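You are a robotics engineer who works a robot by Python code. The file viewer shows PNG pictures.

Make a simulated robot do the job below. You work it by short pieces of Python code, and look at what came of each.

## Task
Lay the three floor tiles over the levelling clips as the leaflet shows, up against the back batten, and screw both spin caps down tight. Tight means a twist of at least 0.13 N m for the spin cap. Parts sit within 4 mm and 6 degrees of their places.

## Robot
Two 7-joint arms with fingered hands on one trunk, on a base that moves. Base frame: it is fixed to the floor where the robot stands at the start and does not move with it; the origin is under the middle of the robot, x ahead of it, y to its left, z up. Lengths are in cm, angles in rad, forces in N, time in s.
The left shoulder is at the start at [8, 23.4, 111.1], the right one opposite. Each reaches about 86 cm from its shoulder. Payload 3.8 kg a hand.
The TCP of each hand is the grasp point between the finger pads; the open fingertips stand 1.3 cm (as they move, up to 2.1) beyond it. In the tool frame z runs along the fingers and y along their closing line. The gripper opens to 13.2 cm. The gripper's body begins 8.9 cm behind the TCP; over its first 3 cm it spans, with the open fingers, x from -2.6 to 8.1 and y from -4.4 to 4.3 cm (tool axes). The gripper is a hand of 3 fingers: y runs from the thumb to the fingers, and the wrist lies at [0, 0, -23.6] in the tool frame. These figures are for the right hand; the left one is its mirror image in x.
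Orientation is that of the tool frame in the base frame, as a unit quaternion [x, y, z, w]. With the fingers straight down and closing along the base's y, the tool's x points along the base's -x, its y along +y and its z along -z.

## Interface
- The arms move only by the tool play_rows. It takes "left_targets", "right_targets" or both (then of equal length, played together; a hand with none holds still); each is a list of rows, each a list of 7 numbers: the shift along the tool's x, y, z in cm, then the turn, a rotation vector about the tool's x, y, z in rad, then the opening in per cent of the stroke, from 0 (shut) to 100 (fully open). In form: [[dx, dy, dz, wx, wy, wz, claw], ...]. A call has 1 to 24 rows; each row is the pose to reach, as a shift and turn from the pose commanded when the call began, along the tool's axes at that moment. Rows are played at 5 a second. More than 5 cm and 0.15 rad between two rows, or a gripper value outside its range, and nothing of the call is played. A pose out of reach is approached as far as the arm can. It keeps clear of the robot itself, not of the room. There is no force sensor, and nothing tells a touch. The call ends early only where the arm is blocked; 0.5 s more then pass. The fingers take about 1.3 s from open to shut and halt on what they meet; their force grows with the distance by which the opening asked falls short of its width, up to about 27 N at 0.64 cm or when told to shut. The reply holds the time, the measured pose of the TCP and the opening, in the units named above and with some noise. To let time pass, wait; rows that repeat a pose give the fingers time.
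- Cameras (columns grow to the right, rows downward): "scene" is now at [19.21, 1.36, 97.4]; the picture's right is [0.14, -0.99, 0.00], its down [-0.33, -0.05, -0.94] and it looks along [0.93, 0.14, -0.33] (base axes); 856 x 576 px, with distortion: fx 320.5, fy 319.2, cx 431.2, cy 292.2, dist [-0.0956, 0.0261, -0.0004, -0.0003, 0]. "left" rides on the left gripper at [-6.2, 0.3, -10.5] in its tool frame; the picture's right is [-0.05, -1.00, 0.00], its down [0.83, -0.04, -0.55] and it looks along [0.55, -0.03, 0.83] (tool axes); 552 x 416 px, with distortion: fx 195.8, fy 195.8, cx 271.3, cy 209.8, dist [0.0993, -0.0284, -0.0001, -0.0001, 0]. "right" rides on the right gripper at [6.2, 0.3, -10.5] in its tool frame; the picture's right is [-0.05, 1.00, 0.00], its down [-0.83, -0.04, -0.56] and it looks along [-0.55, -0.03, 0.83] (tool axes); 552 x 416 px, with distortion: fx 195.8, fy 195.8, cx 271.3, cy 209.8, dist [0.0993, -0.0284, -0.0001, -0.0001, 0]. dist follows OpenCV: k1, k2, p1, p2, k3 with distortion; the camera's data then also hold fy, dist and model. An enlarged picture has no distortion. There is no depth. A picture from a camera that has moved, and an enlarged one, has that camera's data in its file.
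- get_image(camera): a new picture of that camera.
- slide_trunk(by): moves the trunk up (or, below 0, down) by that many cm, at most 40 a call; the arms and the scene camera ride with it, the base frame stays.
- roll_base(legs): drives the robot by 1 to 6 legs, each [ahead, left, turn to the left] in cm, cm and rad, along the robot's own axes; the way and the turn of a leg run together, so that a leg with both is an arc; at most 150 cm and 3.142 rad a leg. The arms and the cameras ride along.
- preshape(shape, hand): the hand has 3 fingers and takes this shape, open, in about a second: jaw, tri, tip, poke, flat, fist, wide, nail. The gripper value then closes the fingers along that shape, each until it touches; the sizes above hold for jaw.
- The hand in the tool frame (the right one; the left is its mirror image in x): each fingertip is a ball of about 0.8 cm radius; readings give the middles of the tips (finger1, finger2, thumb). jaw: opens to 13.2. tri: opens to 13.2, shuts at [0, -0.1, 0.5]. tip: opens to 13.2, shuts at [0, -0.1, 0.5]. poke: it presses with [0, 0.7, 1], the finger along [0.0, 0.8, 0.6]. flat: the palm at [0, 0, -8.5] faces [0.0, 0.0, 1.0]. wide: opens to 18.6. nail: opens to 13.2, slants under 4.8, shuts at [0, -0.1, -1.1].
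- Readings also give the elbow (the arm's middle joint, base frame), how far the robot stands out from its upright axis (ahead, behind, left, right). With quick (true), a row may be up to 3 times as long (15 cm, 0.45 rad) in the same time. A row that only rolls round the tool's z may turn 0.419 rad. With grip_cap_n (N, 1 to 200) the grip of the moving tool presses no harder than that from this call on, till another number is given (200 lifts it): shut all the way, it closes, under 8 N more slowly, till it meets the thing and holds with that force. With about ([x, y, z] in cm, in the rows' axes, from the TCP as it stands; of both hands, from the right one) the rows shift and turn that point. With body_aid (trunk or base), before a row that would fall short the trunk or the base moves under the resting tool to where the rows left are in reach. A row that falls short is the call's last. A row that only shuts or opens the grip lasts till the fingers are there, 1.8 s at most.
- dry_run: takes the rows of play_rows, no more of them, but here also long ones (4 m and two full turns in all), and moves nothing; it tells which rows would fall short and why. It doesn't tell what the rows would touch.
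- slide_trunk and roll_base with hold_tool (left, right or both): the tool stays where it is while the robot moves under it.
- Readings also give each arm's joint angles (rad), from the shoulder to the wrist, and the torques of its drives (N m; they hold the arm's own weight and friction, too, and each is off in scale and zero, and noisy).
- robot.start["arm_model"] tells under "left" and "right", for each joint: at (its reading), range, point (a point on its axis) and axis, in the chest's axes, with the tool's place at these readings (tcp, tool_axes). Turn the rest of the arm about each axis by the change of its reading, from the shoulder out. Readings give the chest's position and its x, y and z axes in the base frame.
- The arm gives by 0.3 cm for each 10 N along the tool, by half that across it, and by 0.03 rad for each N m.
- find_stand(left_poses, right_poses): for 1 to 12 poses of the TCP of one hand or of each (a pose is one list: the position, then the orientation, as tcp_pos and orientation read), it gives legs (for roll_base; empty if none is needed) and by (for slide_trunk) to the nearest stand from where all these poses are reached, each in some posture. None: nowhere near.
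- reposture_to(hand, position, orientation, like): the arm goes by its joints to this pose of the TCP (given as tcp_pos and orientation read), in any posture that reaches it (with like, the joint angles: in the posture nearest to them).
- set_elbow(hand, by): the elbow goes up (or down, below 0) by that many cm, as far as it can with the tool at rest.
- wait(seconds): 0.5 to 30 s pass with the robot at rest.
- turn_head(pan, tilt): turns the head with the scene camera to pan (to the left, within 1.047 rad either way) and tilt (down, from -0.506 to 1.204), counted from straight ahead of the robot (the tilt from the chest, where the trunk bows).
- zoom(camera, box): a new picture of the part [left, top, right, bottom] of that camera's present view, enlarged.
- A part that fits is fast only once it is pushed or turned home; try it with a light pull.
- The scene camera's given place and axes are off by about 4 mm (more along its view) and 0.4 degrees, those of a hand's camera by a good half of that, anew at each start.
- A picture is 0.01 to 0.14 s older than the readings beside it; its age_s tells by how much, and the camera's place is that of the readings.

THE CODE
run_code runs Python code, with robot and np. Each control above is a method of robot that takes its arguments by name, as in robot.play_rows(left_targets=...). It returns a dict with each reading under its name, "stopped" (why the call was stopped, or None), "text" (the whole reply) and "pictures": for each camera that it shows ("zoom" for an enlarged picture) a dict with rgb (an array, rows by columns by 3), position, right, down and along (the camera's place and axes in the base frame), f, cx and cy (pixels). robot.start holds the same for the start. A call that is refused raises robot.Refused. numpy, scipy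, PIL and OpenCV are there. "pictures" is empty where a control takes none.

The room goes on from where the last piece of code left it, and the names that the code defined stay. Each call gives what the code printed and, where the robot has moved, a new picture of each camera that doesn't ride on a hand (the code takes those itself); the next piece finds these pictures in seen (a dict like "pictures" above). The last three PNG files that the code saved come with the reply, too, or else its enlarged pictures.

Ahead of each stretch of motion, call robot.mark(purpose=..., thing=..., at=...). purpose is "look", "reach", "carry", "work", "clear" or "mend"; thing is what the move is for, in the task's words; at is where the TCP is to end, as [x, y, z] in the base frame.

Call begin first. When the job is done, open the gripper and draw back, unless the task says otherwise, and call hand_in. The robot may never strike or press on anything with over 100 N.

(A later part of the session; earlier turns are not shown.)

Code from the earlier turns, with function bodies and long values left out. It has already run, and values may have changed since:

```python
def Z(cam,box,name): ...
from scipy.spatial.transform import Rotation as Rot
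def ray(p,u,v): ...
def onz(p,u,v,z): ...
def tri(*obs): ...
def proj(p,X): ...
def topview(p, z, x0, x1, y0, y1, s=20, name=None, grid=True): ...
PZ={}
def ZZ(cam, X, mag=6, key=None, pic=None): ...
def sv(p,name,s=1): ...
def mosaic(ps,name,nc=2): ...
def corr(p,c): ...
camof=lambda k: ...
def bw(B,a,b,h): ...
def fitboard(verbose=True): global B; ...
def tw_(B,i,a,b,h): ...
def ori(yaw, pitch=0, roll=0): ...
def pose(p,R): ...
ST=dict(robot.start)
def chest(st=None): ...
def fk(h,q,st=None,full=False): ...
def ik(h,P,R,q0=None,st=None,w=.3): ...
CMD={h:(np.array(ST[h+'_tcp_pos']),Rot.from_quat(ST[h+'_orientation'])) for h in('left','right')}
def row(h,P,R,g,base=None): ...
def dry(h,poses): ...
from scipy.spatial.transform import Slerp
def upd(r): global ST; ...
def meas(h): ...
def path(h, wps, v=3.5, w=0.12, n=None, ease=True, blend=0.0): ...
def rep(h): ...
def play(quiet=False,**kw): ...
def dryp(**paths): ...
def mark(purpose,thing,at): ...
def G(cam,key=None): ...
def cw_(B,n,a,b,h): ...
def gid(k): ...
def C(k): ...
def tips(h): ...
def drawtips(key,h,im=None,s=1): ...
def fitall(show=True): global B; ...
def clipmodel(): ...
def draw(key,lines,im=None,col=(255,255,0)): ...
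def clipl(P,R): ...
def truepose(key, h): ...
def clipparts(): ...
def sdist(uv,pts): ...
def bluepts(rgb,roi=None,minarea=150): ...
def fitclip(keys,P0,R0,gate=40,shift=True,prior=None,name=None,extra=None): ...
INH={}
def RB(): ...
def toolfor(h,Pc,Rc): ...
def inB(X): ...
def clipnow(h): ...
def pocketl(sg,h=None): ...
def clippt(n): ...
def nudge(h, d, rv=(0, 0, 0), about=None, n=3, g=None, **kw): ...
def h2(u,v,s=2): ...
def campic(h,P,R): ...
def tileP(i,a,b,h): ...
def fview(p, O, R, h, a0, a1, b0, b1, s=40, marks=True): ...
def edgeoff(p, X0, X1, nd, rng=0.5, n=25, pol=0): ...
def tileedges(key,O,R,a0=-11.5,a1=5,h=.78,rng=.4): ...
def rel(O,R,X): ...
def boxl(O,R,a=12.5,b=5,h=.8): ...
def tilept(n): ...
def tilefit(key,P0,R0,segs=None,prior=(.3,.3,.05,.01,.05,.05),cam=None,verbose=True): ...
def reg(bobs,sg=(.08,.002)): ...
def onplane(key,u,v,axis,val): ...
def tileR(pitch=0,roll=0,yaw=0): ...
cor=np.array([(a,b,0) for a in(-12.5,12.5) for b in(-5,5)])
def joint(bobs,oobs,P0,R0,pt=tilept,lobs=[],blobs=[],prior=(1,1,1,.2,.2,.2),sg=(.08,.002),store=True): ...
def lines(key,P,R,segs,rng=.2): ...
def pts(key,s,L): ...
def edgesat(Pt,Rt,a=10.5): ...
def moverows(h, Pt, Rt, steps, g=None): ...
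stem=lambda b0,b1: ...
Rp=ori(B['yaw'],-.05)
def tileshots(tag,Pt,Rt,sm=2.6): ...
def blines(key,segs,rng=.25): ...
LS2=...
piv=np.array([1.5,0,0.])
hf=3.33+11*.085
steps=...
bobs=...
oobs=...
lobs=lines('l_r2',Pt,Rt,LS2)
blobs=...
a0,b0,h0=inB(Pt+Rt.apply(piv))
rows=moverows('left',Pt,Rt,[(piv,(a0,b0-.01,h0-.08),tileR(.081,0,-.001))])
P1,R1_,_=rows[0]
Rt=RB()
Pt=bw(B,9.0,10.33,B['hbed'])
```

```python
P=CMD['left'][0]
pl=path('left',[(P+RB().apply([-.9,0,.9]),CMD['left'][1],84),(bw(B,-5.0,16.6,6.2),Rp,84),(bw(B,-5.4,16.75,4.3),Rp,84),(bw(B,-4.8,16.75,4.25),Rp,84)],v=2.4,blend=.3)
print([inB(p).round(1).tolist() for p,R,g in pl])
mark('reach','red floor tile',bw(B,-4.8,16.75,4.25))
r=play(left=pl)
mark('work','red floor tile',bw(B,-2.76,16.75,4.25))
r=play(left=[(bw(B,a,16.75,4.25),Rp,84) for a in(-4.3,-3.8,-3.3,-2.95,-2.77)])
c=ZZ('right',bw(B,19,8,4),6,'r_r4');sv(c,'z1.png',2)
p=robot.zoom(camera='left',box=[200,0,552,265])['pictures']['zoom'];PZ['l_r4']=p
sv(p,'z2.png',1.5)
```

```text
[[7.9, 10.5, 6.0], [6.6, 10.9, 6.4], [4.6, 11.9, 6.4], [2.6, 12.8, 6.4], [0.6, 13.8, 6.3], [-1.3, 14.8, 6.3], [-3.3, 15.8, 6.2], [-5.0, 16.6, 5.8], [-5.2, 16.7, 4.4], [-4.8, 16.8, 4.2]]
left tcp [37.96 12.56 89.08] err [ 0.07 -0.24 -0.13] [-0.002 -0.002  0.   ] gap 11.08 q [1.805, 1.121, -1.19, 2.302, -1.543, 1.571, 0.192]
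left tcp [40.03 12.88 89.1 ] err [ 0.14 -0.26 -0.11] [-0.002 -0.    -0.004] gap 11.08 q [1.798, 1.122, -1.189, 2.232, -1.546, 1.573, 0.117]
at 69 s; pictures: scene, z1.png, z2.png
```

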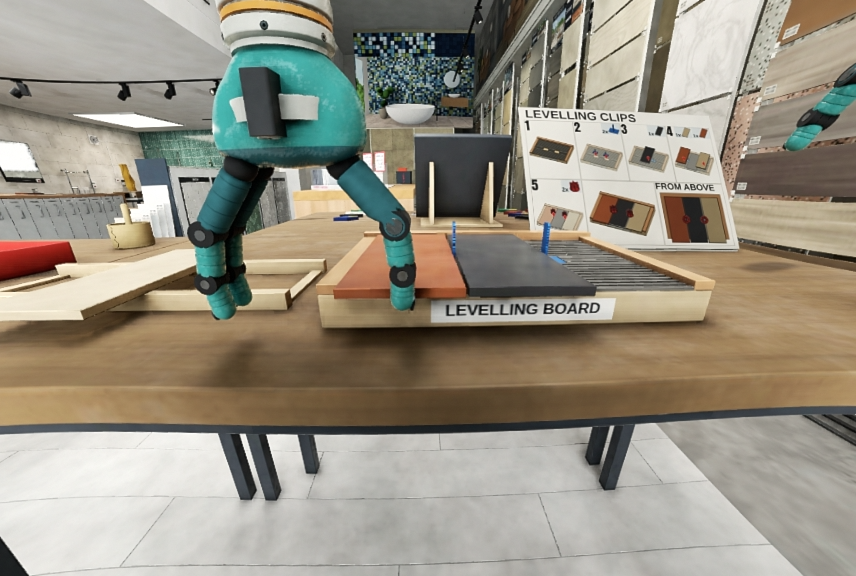

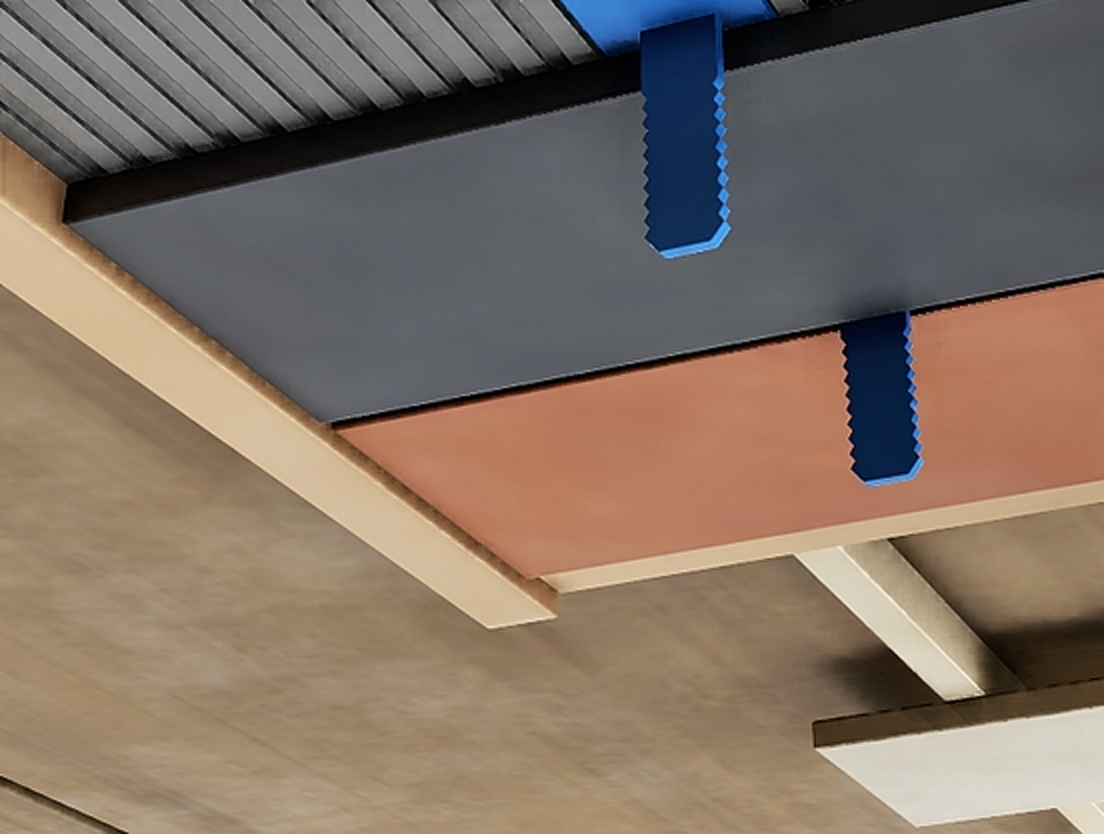

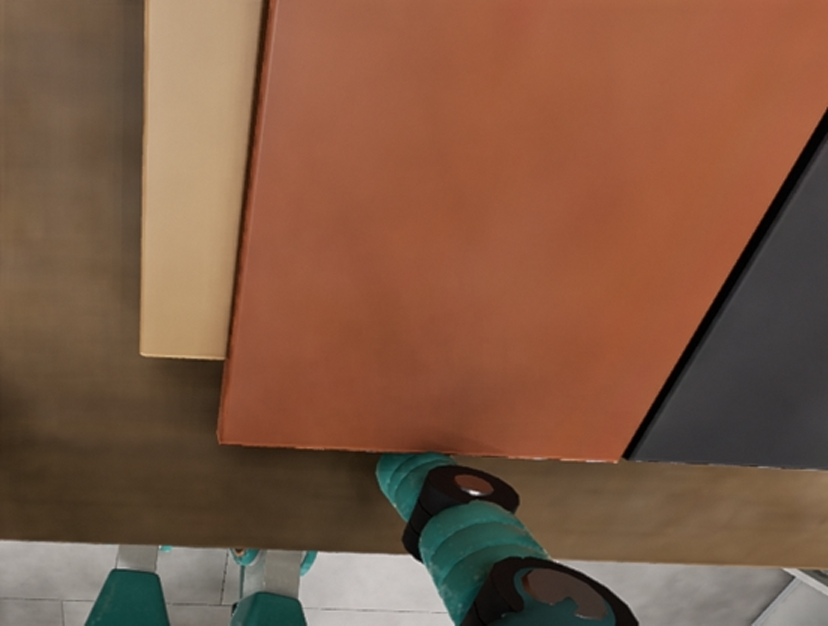

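```python
O2=tileP(2,0,0,0);RT=Rot.from_euler('z',B['a2']-.003);R2=ori(B['a2']-.003)
H2=O2+RT.apply([-.85,0,3.4])
pl=path('left',[(bw(B,-3.7,17.0,5.0),Rp,84),(bw(B,-3.2,20,7.0),Rp,86),(H2+[-1,-4,1.2],R2,86),(H2,R2,86)],v=3.6,blend=.45)
print([inB(p).round(1).tolist() for p,R,g in pl])
mark('reach','beige floor tile',H2)
r=play(left=pl)
p=robot.zoom(camera='left',box=[100,0,450,320])['pictures']['zoom'];PZ['l_t2']=p
tileedges('l_t2',O2,RT,a0=-1,a1=5)
tileedges('l_t2',O2,RT,a0=-12,a1=-8)
mosaic([fview(C('l_t2'),O2,RT,.8,-14,8,-9,9,30)],'z1.png',1)
b=ZZ('scene',bw(B,6,-9,4),2.6,'s_e0');sv(b,'z2.png',1.5)
c=ZZ('right',bw(B,10,-9,4),3,'r_e0');sv(c,'z3.png',2)
```

```text
[[-3.3, 16.9, 4.7], [-3.4, 18.6, 6.1], [-2.3, 21.4, 7.0], [-0.5, 24.4, 6.9], [1.3, 27.3, 6.8], [3.2, 30.2, 6.7], [5.0, 33.1, 6.6], [6.8, 36.0, 6.5], [8.4, 39.0, 6.1], [9.4, 41.0, 5.4], [9.7, 41.7, 5.2]]
left tcp [47.77 39.83 90.17] err [-0.09 -0.05 -0.  ] [ 0.    -0.004 -0.   ] gap 11.36 q [1.55, 1.641, -1.126, 1.794, -1.415, 1.482, -0.84]
left (array([-0.061, -0.066]), 0.004) right (array([-0.066, -0.064]), 0.005) front (array([0.102, 0.122]), 0.019)
left (array([-0.067, -0.06 ]), 0.006) right (array([-0.068, -0.05 ]), 0.016) front (array([0.102, 0.122]), 0.019)
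z1.png cell 540 660
at 72 s; pictures: scene, z1.png, z2.png, z3.png
```

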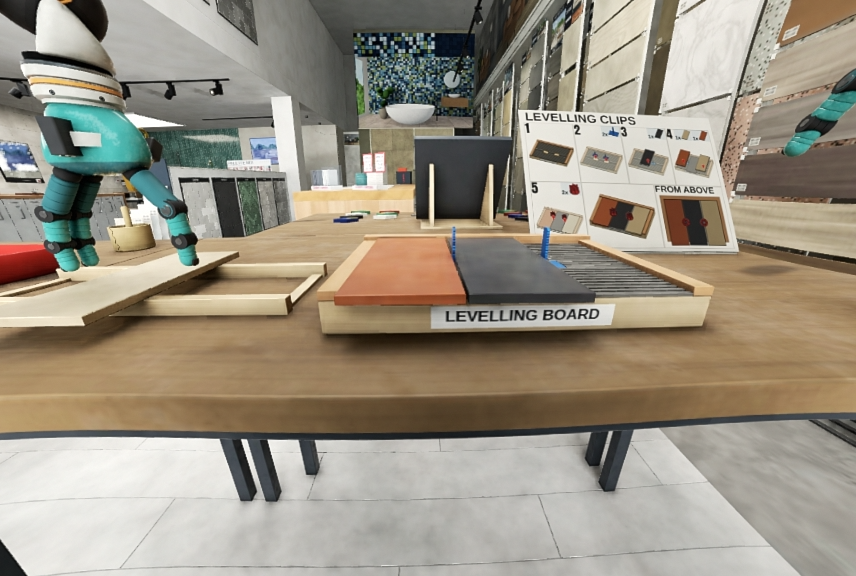

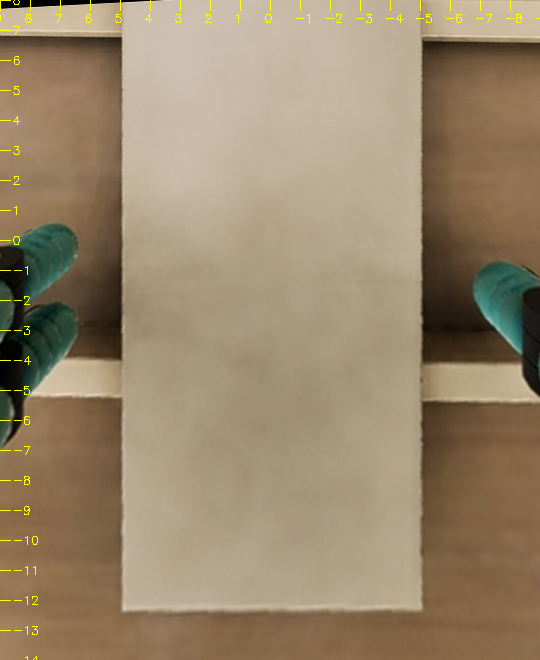

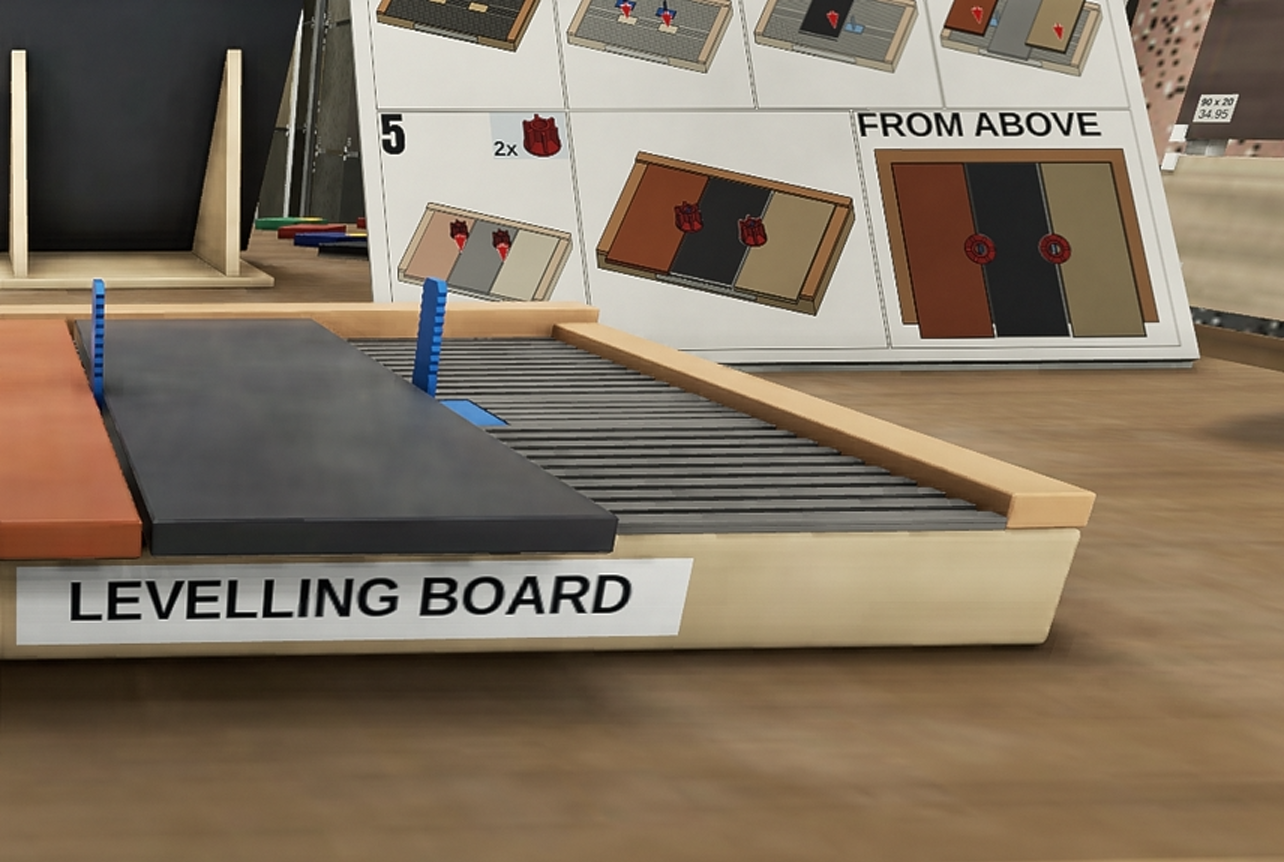

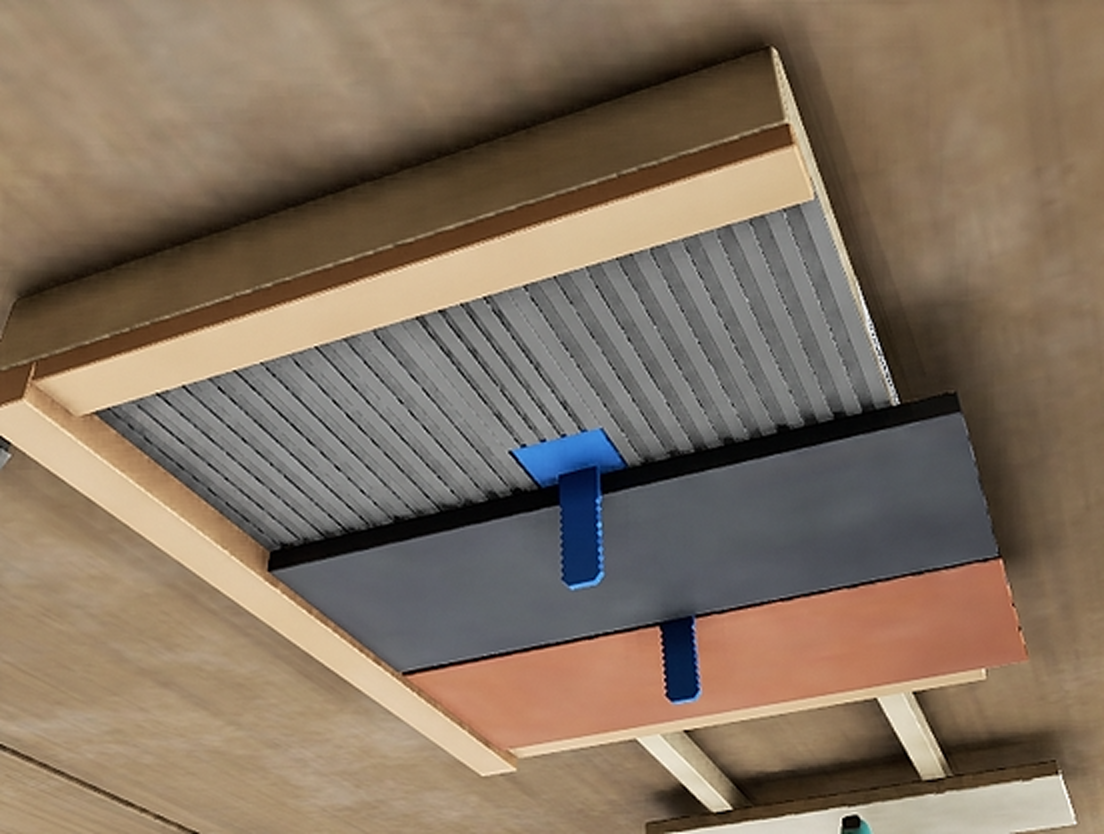

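```python
reg(pts('s_e0',1.5,[('Rto',1096,493),('Rti',1012,494),('Rbi',1007,529),('Rbot',1046,644),('BRs',553,325),('BRf',599,309),('PRfr',511,425)])+pts('r_e0',2,[('Rto',794,144),('Rti',814,198),('Rbot',772,46),('BRs',78,417),('BRf',22,398),('PRbr',509,451),('PRfr',603,427),('BLb',482,776)]))
print('stem foot',onplane('r_e0',*h2(598,465),2,3.30).round(3),onplane('r_e0',*h2(559,475),2,3.30).round(3),'midFR',onplane('s_e0',*h2(618,517,1.5),0,-2.04).round(3),'midBR',onplane('s_e0',*h2(311,319,1.5),0,22.95).round(3))
O2=O2+RT.apply([.1,-.06,0])
g2=O2+RT.apply([-.95,.06,1.1])
mark('reach','beige floor tile',g2)
r=play(left=[(g2+[0,0,1.5],R2,85),(g2+[0,0,.7],R2,83),(g2+[0,0,.2],R2,82),(g2,R2,82),(g2,R2,82),(g2,R2,60)])
print(ST['left_fingertips'],rel(O2,RT,tips('left')).round(2).tolist())
Pg,Rg=meas('left')
Rd=RT*Rot.from_euler('y',.03);Od=O2+RT.apply([-.12,-.05,-.1])
INH['left']=(Rg.inv().apply(Od-Pg),Rg.inv()*Rd)
Rh=tileR(.075,0,.006);Ph=bw(B,8.0,-10.95,5.7)
PT,RTl=toolfor('left',Ph,Rh);Rm=toolfor('left',Ph,tileR(.02,0,.006))[1]
up=lambda b,h,a=8.:toolfor('left',bw(B,a,b,h),tileR(.02,0,.006))[0]
pl=path('left',[(g2+[0,0,2.5],R2,60),(up(28,8.3,9.5),Rm,60),(up(16,9.4),Rm,60),(up(-11.2,9.3),Rm,60)],v=3.4,blend=.7)
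pl=[(g2+[0,0,.25],R2,60)]+pl
for p,R,g in pl:
    Pq=p+R.apply(INH['left'][0]);Rq=R*INH['left'][1];q=inB(Pq+Rq.apply(cor));print(inB(Pq).round(1),q[:,2].round(1))
print(dryp(left=pl+[(PT,RTl,60)])[:300])
```

```text
[(('s_e0', 'Rti'), [1.9, -0.4]), (('s_e0', 'Rbi'), [-2.0, 0.2]), (('r_e0', 'BRf'), [2.2, 0.6])] gc [0.089, 0.024, -0.009, -0.001, 0.001, -0.0, -0.011, -0.002, 0.008, 0.001, 0.0, 0.0]
stem foot [ 9.751 -5.302  3.3  ] [11.194 -5.276  3.3  ] midFR [-2.04  -4.827  4.215] midBR [22.95  -5.04   4.229]
left tcp [47.88 39.55 87.78] err [ 0.02 -0.33 -0.09] [ 0.    -0.004 -0.   ] gap 9.55 q [1.508, 1.627, -1.141, 1.799, -1.445, 1.429, -0.831]
[[-1.18, 5.49, 0.62], [1.17, 5.65, 0.55], [0.04, -5.5, 0.52]] [[0.19, 5.22, 0.39], [-2.16, 5.38, 0.45], [-1.03, -5.77, 0.49]]
[10.5 42.   2.1] [2.5 2.5 1.6 1.6]
[10.5 42.   2.2] [2.6 2.6 1.8 1.8]
[10.5 41.8  3.3] [3.7 3.8 2.9 2.9]
[10.4 40.7  4.4] [4.9 4.9 4.  4. ]
[10.3 38.2  5.4] [5.8 5.8 5.  5. ]
[10.  35.   6.3] [6.6 6.6 6.  6. ]
[ 9.8 31.8  7.2] [7.5 7.5 6.9 6.9]
[ 9.5 28.6  8.1] [8.3 8.3 7.8 7.8]
[ 9.2 25.3  8.6] [8.8 8.8 8.3 8.3]
[ 8.7 22.   8.9] [9.1 9.1 8.6 8.6]
[ 8.3 18.6  9.2] [9.4 9.4 8.9 8.9]
[ 8.  15.3  9.4] [9.6 9.6 9.1 9.1]
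[ 8.  12.   9.4] [9.6 9.6 9.1 9.1]
[8.  8.6 9.4] [9.6 9.6 9.1 9.1]
[8.  5.2 9.4] [9.6 9.6 9.1 9.1]
[8.  1.9 9.3] [9.6 9.6 9.1 9.1]
[ 8.  -1.5  9.3] [9.6 9.6 9.1 9.1]
[ 8.  -4.8  9.3] [9.6 9.6 9.1 9.1]
[ 8.  -7.6  9.3] [9.6 9.6 9.1 9.1]
[ 8.  -9.6  9.3] [9.6 9.6 9.1 9.1]
[  8.  -10.8   9.3] [9.6 9.6 9.1 9.1]
[  8.  -11.2   9.3] [9.5 9.5 9.1 9.1]
every row is in reach
left fingertips at the last pose, as now bent (base frame): [[54.7, -7.0, 91.1], [52.4, -7.4, 91.2], [55.5, -18.2, 91.3]]
at 74 s; pictures: scene
```

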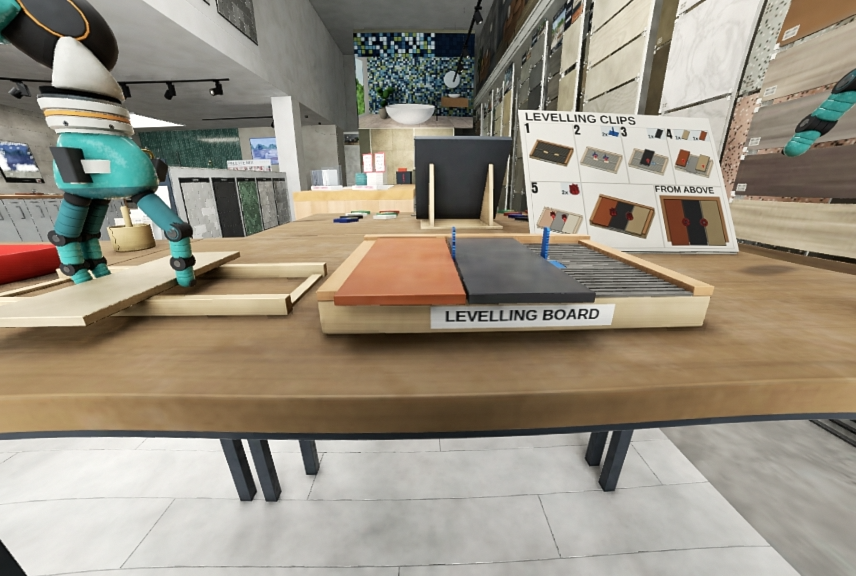

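```python
mark('carry','beige floor tile',PT)
r=play(left=[(g2+[0,0,z],R2,60) for z in(.2,.7,1.4,2.2)])
Pt,Rt=clipnow('left')
p=robot.zoom(camera='left',box=[90,20,460,300])['pictures']['zoom'];PZ['l_e1']=p
lines('l_e1',Pt,Rt,LS2,.5)
print(INH['left'][0].round(2))
b=ZZ('scene',Pt+Rt.apply([-5,0,-1]),2.6,'s_e1');c=ZZ('right',Pt,5,'r_e1')
sv(draw('s_e1',boxl(Pt,Rt)),'z1.png',1.2);sv(draw('r_e1',boxl(Pt,Rt)),'z2.png',1.5)
```

```text
left tcp [47.83 39.88 90.13] err [-0.03  0.    0.06] [-0.     0.002 -0.   ] gap 9.49 q [1.541, 1.637, -1.115, 1.794, -1.419, 1.489, -0.836]
l_e1 (-8, 5, 0.78) (-4, 5, 0.78) [-0.234 -0.234] 0.004
l_e1 (2, 5, 0.78) (6, 5, 0.78) [-0.251 -0.234] 0.005
l_e1 (-8, -5, 0.78) (-3, -5, 0.78) [-0.077 -0.107] 0.009
l_e1 (3, -5, 0.78) (6, -5, 0.78) [-0.154 -0.184] 0.004
[-0.87  0.22  1.11]
at 75 s; pictures: scene, z1.png, z2.png
```

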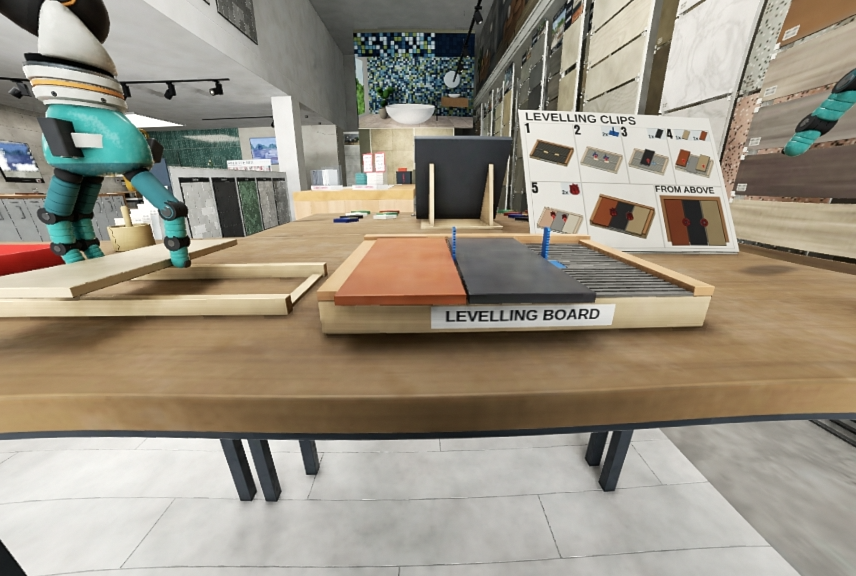

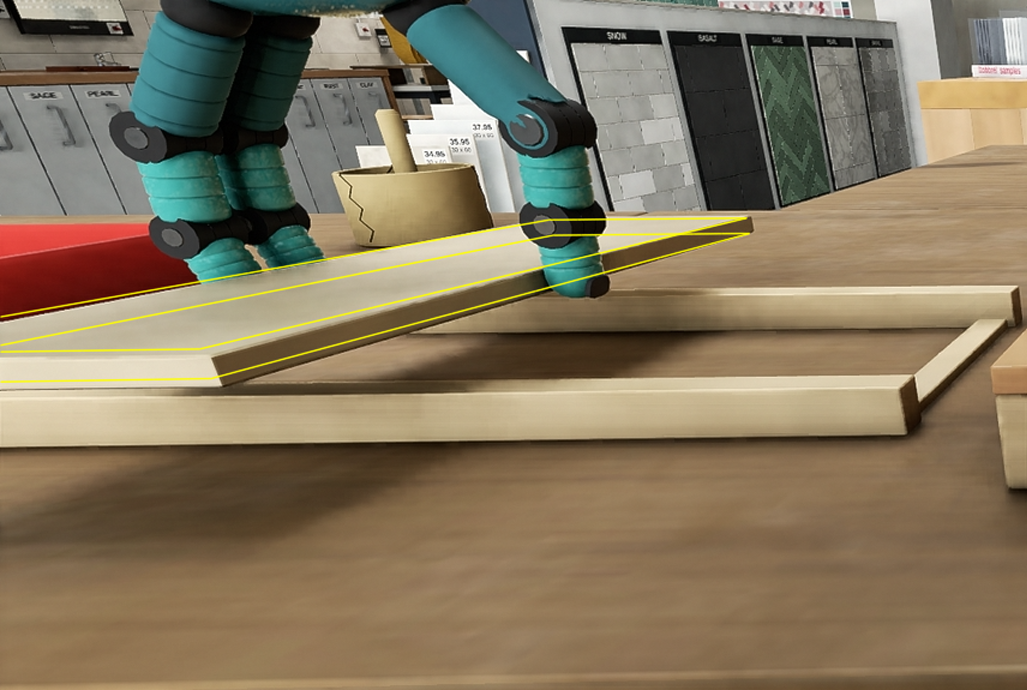

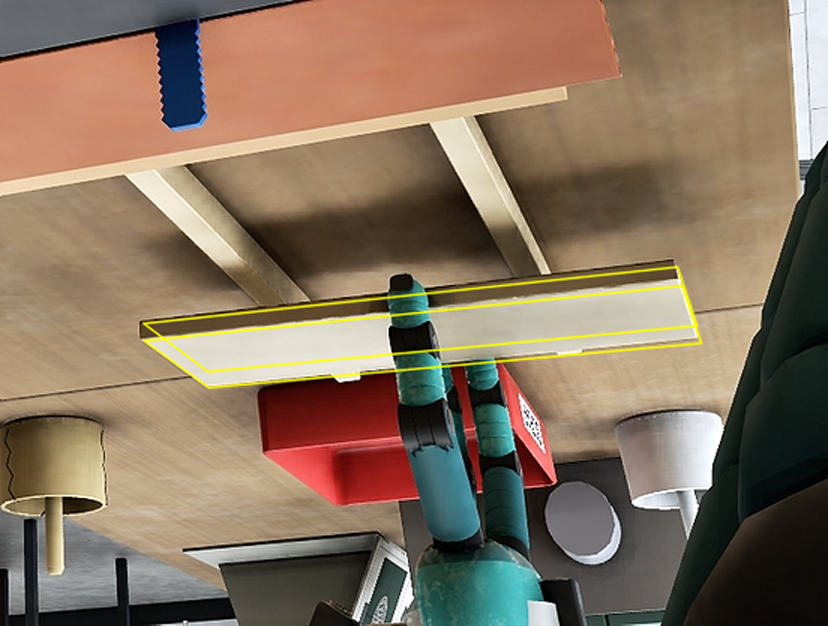

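```python
P,R=meas('left');Pt=Pt+Rt.apply([0,-.18,-.05]);Rt=Rt*Rot.from_euler('y',-.01)
INH['left']=(R.inv().apply(Pt-P),R.inv()*Rt)
Rh=tileR(.075,0,.006);Ph=bw(B,8.0,-10.95,5.6)
PT,RTl=toolfor('left',Ph,Rh);Rm=toolfor('left',Ph,tileR(.02,0,.006))[1]
pl=path('left',[(up(36,6.5,10),R2,60),(up(26,8.6,9.2),Rm,60),(up(16,9.3),Rm,60),(up(-8.5,9.2),Rm,60),(up(-11.4,8.8),Rm,60),(up(-11.3,7.3),Rm,60),(PT,RTl,60)],v=3.2,blend=.3)
for p,R,g in pl:
    Pq=p+R.apply(INH['left'][0]);Rq=R*INH['left'][1];q=inB(Pq+Rq.apply(cor));print(inB(Pq).round(1),q[:,2].round(1))
```

```text
[10.5 41.5  4.1] [4.4 4.4 3.8 3.8]
[10.4 40.5  4.5] [4.8 4.8 4.2 4.2]
[10.3 39.   5.2] [5.5 5.5 4.9 4.9]
[10.1 36.8  6.1] [6.4 6.4 5.8 5.8]
[ 9.8 34.   6.9] [7.2 7.2 6.6 6.6]
[ 9.6 30.9  7.6] [7.8 7.8 7.3 7.3]
[ 9.4 27.9  8.2] [8.5 8.5 7.9 7.9]
[ 9.1 24.8  8.7] [8.9 8.9 8.4 8.4]
[ 8.7 21.8  8.9] [9.1 9.1 8.6 8.6]
[ 8.3 18.7  9.1] [9.4 9.4 8.9 8.9]
[ 8.  15.6  9.3] [9.5 9.5 9.  9. ]
[ 8.  12.5  9.3] [9.5 9.5 9.  9. ]
[8.  9.4 9.3] [9.5 9.5 9.  9. ]
[8.  6.2 9.3] [9.5 9.5 9.  9. ]
[8.  3.1 9.2] [9.5 9.5 9.  9. ]
[8.  0.  9.2] [9.5 9.5 9.  9. ]
[ 8.  -3.1  9.2] [9.5 9.5 9.  9. ]
[ 8.  -6.2  9.2] [9.5 9.5 9.  9. ]
[ 8.  -9.2  9.1] [9.3 9.3 8.8 8.8]
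[  8.  -11.2   8.5] [8.7 8.7 8.2 8.2]
[  8.  -11.2   7. ] [7.3 7.3 6.6 6.6]
[  8.  -11.    5.9] [6.7 6.7 5.1 5.1]
[  8.  -11.    5.6] [6.5 6.5 4.7 4.7]
at 75 s; pictures: none, as the robot has not moved
```

```python
pl=pl[:18]+[(up(-8.8,9.2),Rm,60),(up(-10.5,9.05),Rm,60),(up(-11.2,8.6),Rm,60),(up(-11.25,7.8),Rm,60),(up(-11.2,6.9),Slerp([0,1],Rot.concatenate([Rm,RTl]))(.4),60),(PT+RB().apply([0,-.1,.4]),Slerp([0,1],Rot.concatenate([Rm,RTl]))(.85),60),(PT,RTl,60)]
pl=pl[1:]
print(len(pl))
r=play(left=pl)
def tileshots(tag,Pt,Rt,sm=2.6,rm=3.4):
    b=ZZ('scene',Pt+Rt.apply([-6,0,0]),sm,'s_'+tag);c=ZZ('right',Pt,rm,'r_'+tag)
    p=robot.zoom(camera='left',box=[90,20,460,300])['pictures']['zoom'];PZ['l_'+tag]=p
    sv(b,'z1.png',1.5);sv(c,'z2.png',2);sv(p,'z3.png',2)
Pt,Rt=clipnow('left');tileshots('e2',Pt,Rt,2.8,2.7)
```

```text
24
left tcp [ 54.53 -12.62  91.62] err [ 0.08 -0.14 -0.14] [-0.001 -0.001  0.002] gap 9.48 q [2.096, 0.166, -1.246, 0.759, -1.515, 1.655, -0.351]
at 80 s; pictures: scene, z1.png, z2.png, z3.png
```

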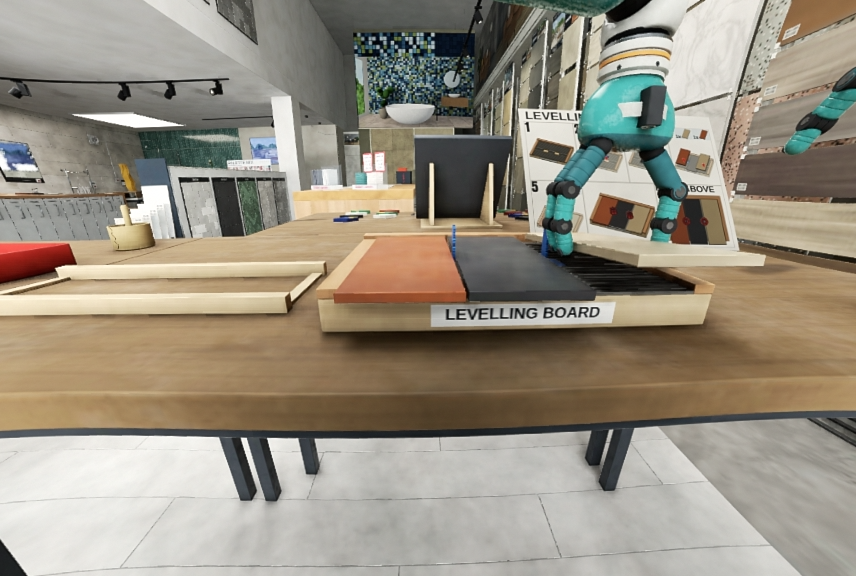

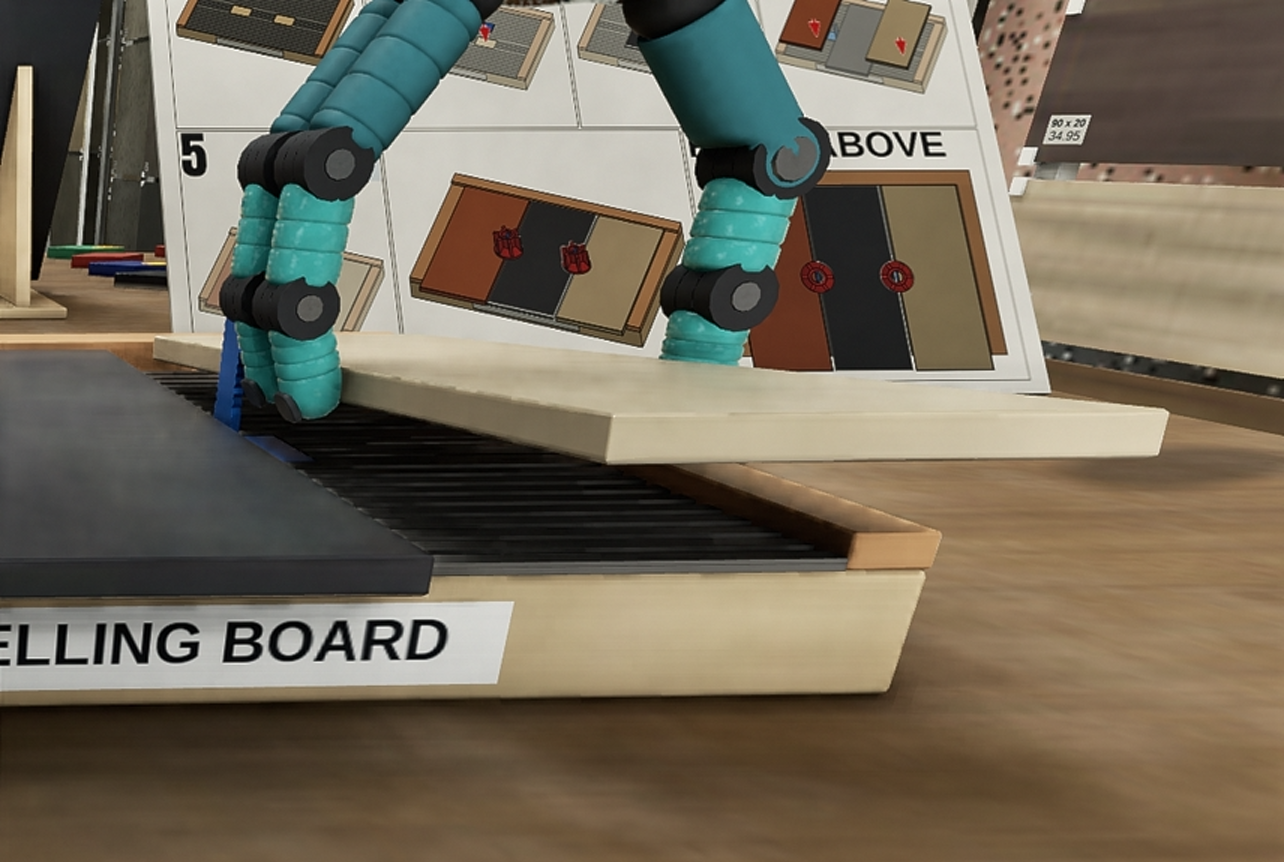

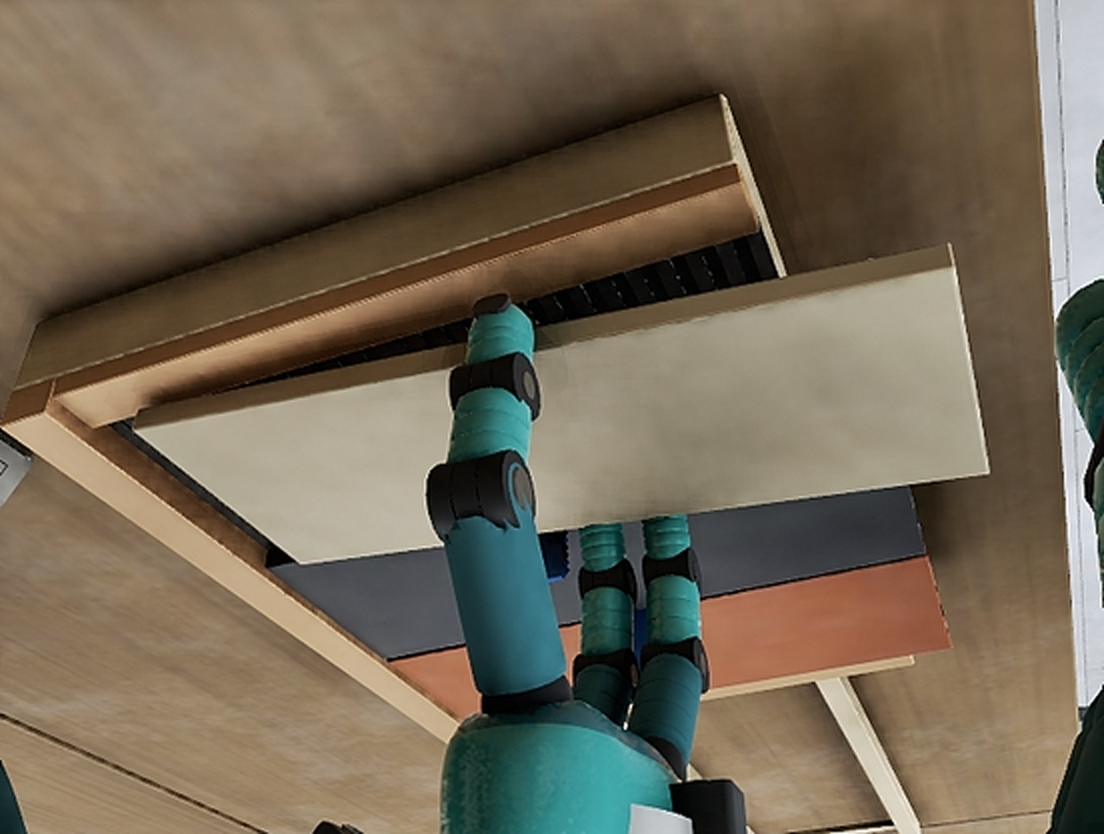

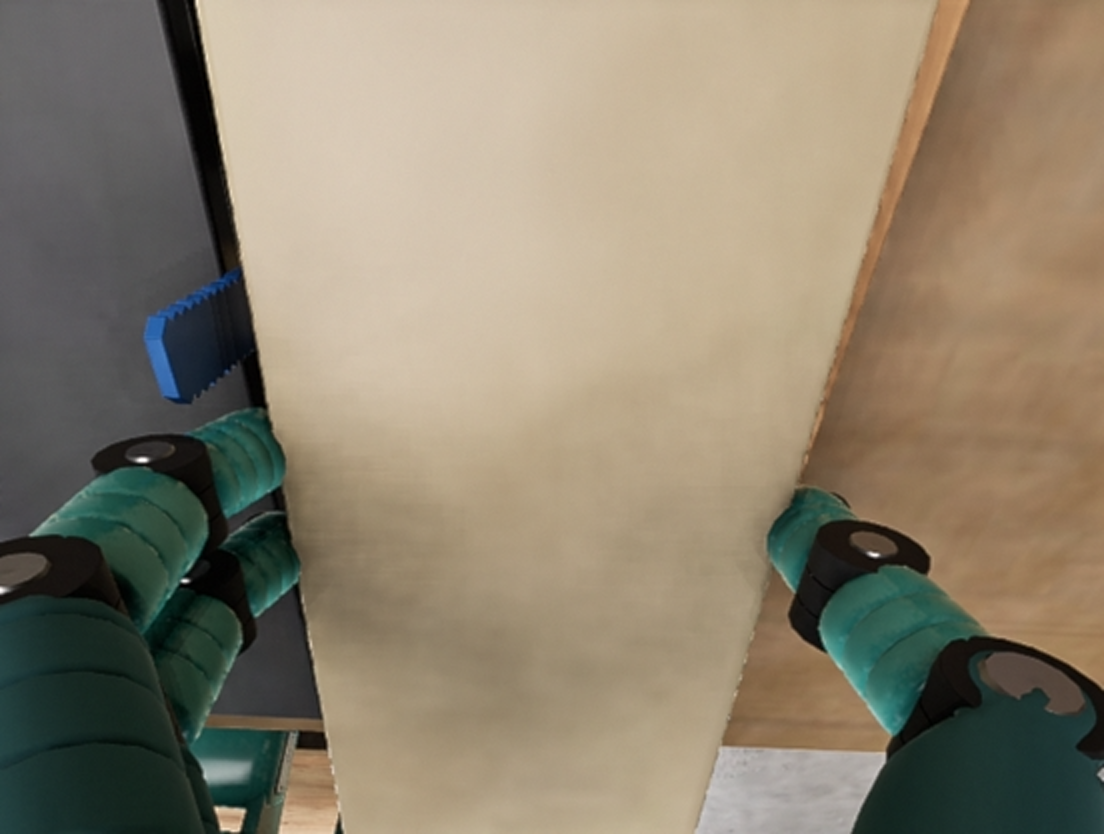

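```python
bobs=pts('s_e2',1.5,[('Rto',942,532),('Rti',852,533),('Rbi',847,570),('Rbot',888,693),('PRfr',311,460)])+pts('r_e2',2,[('Rto',742,181),('Rti',760,231),('Rbot',722,94),('BRs',94,428),('BRf',45,411)])
oobs=pts('s_e2',1.5,[('FLt',612,414),('FLb',604,464),('FRt',1169,408),('FRb',1158,456),('BLt',155,336),('BLb',154,359)])+pts('r_e2',2,[('BRb',139,410),('BRt',132,430),('FRb',949,242),('FRt',954,266),('FLt',990,474),('BLt',300,564)])
Pt,Rt=joint(bobs,oobs,Pt,Rt)
LS3=[((-8,5,.78),(-4,5,.78),(0,1,0)),((3.7,5,.78),(6.5,5,.78),(0,1,0)),((-8,-5,.78),(-3,-5,.78),(0,1,0)),((3,-5,.78),(6,-5,.78),(0,1,0))]
lobs=lines('l_e2',Pt,Rt,LS3,.15)
blobs=blines('l_e2',[((12,-B['wo'],B['hs']-.05),(14.5,-B['wo'],B['hs']-.05),(0,1,0))],.2)
Pt,Rt=joint(bobs,oobs,Pt,Rt,lobs=lobs,blobs=blobs)
print(edgesat(Pt,Rt));print(inB(Pt+Rt.apply(cor)).round(2));print(rel(Pt,Rt,tips('left')).round(2).tolist())
a=ZZ('left',bw(B,10.5,-5.2,6.8),6,'l_e2s');sv(draw('l_e2s',stem(-5.05,-5.31)+boxl(Pt,Rt)[1:]),'z1.png',1.5)
```

```text
[(('s_e2', 'Rti'), [2.0, -0.6]), (('s_e2', 'Rbi'), [-2.4, 0.3]), (('s_e2', 'PRfr'), [5.1, 1.0])]
in board [  7.981 -11.12    5.571] ypr [ 0.0015  0.0994 -0.0023] sd [0.036 0.032 0.03  0.003 0.002 0.002] gc [0.088, 0.023, -0.03, -0.0, 0.001, -0.001, 0.029, -0.011, 0.018, -0.0, -0.0, -0.0]
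l_e2 (-8, 5, 0.78) (-4, 5, 0.78) [-0.001 -0.016] 0.006
l_e2 (3.7, 5, 0.78) (6.5, 5, 0.78) [-0.013 -0.001] 0.003
l_e2 (-8, -5, 0.78) (-3, -5, 0.78) [0.117 0.118] 0.002
l_e2 (3, -5, 0.78) (6, -5, 0.78) [ 0.019 -0.134] 0.01
l_e2 (12, -17.345736035624256, 3.89611872421827) (14.5, -17.345736035624256, 3.89611872421827) [0.163 0.144] 0.004
[(('s_e2', 'Rti'), [2.0, -0.6]), (('s_e2', 'Rbi'), [-2.4, 0.3]), (('s_e2', 'PRfr'), [5.1, 1.0])]
in board [  7.982 -11.12    5.571] ypr [ 0.0015  0.0994 -0.0023] sd [0.035 0.03  0.029 0.003 0.002 0.002] gc [-0.004, 0.001, -0.002, -0.0, -0.0, 0.0, 0.088, 0.022, -0.03, -0.0, 0.001, -0.001, 0.03, -0.01, 0.018, -0.0, -0.0, -0.0]
{'Lb': [-6.117, 5.307], 'Lt': [-6.115, 6.111], 'Rb': [-16.117, 5.332], 'Rt': [-16.115, 6.136]}
[[ -4.45 -16.14   6.82]
 [ -4.47  -6.14   6.8 ]
 [ 20.43 -16.1    4.34]
 [ 20.41  -6.1    4.32]]
[[0.42, 5.51, 0.44], [-2.02, 5.62, 0.41], [-0.82, -5.52, 0.49]]
at 80 s; pictures: z1.png
```

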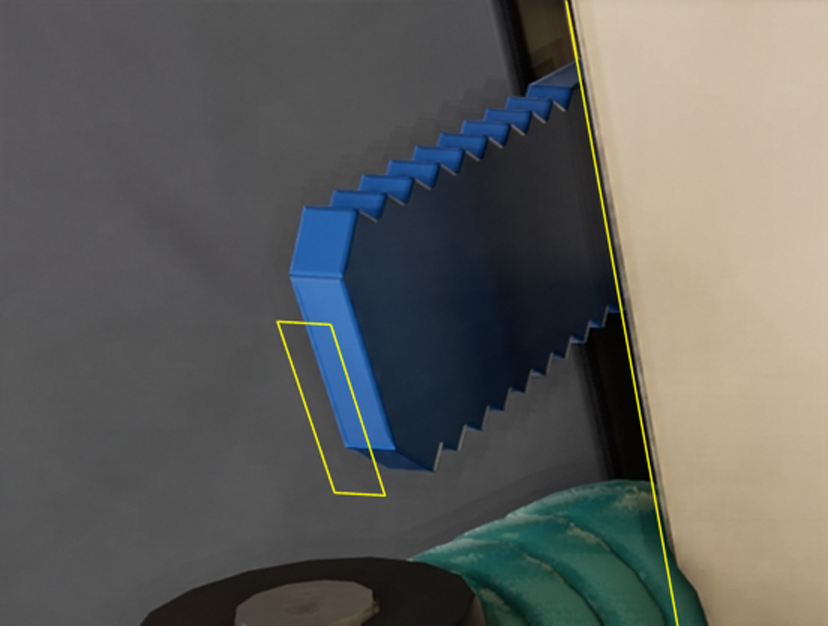

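```python
blobs=blines('l_e2',[((12,-B['wo'],B['hs']-.05),(14.5,-B['wo'],B['hs']-.05),(0,1,0))],.35)
blobs+=[('l_e2s',((10,-5.31,7.55),(11,-5.31,7.55)),np.array([h2(343,277,1.5),h2(394,449,1.5)])),('l_e2s',((10,-5.05,7.55),(11,-5.05,7.55)),np.array([h2(289,275,1.5),h2(345,446,1.5)]))]
lobs=lines('l_e2',Pt,Rt,LS3[:3],.25)
Pt,Rt=joint(bobs[:4]+bobs[5:],oobs,Pt,Rt,lobs=lobs,blobs=blobs,sg=(.12,.002))
print(edgesat(Pt,Rt));print(inB(Pt+Rt.apply(cor)).round(2))
P_,R_=truepose('l_e2','left');print(P_,rel(Pt,Rt,P_+R_.apply(np.array(ST['left_fingertips']))).round(2).tolist())
```

```text
l_e2 (12, -17.345736035624256, 3.89611872421827) (14.5, -17.345736035624256, 3.89611872421827) [0.171 0.144] 0.005
l_e2 (-8, 5, 0.78) (-4, 5, 0.78) [ 0. -0.] 0.01
l_e2 (3.7, 5, 0.78) (6.5, 5, 0.78) [-0.  0.] 0.0
l_e2 (-8, -5, 0.78) (-3, -5, 0.78) [0.13 0.18] 0.011
[(('s_e2', 'Rti'), [2.7, -0.2]), (('s_e2', 'FLb'), [0.5, -1.9])]
in board [  7.956 -11.064   5.6  ] ypr [ 0.0023  0.099  -0.0013] sd [0.031 0.02  0.029 0.003 0.002 0.002] gc [0.007, 0.168, -0.18, 0.0, 0.0, 0.0, 0.12, 0.048, -0.039, -0.0, 0.001, -0.001, -0.02, -0.022, -0.048, 0.0, -0.001, 0.0]
{'Lb': [-6.058, 5.339], 'Lt': [-6.057, 6.143], 'Rb': [-16.058, 5.355], 'Rt': [-16.057, 6.158]}
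[[ -4.47 -16.09   6.84]
 [ -4.49  -6.09   6.83]
 [ 20.41 -16.04   4.37]
 [ 20.38  -6.04   4.36]]
[ 54.50685326 -12.63525731  91.86346296] [[0.41, 5.44, 0.64], [-2.04, 5.56, 0.61], [-0.84, -5.59, 0.71]]
at 80 s; pictures: none, as the robot has not moved
```

```python
piv=np.array([2.5,0,0.]);a0,b0,h0=inB(Pt+Rt.apply(piv));print(a0,b0,h0)
hf=3.33+10*.094
steps=[(piv,(a0,b,h),tileR(p,0,y)) for b,h,p,y in[(-10.75,h0-.02,.098,.003),(-10.4,h0-.1,.096,.005),(-10.27,h0-.25,.095,.006),(-10.27,h0-.55,.094,.006),(-10.27,h0-.85,.094,.006),(-10.28,hf+.08,.094,.006)]]
mark('carry','beige floor tile',bw(B,7.2,-10.3,5.6))
r=play(left=moverows('left',Pt,Rt,steps))
Rt=steps[-1][2];Pt=bw(B,*steps[-1][1])-Rt.apply(piv)
tileshots('e3',Pt,Rt,2.8,2.7)
```

```text
10.44399973247997 -11.05851792086063 5.352468338618252
left tcp [ 54.48 -11.75  90.82] err [ 0.17 -0.02  0.08] [-0.001  0.002 -0.001] gap 9.48 q [2.07, 0.202, -1.253, 0.829, -1.52, 1.642, -0.323]
at 82 s; pictures: scene, z1.png, z2.png, z3.png
```

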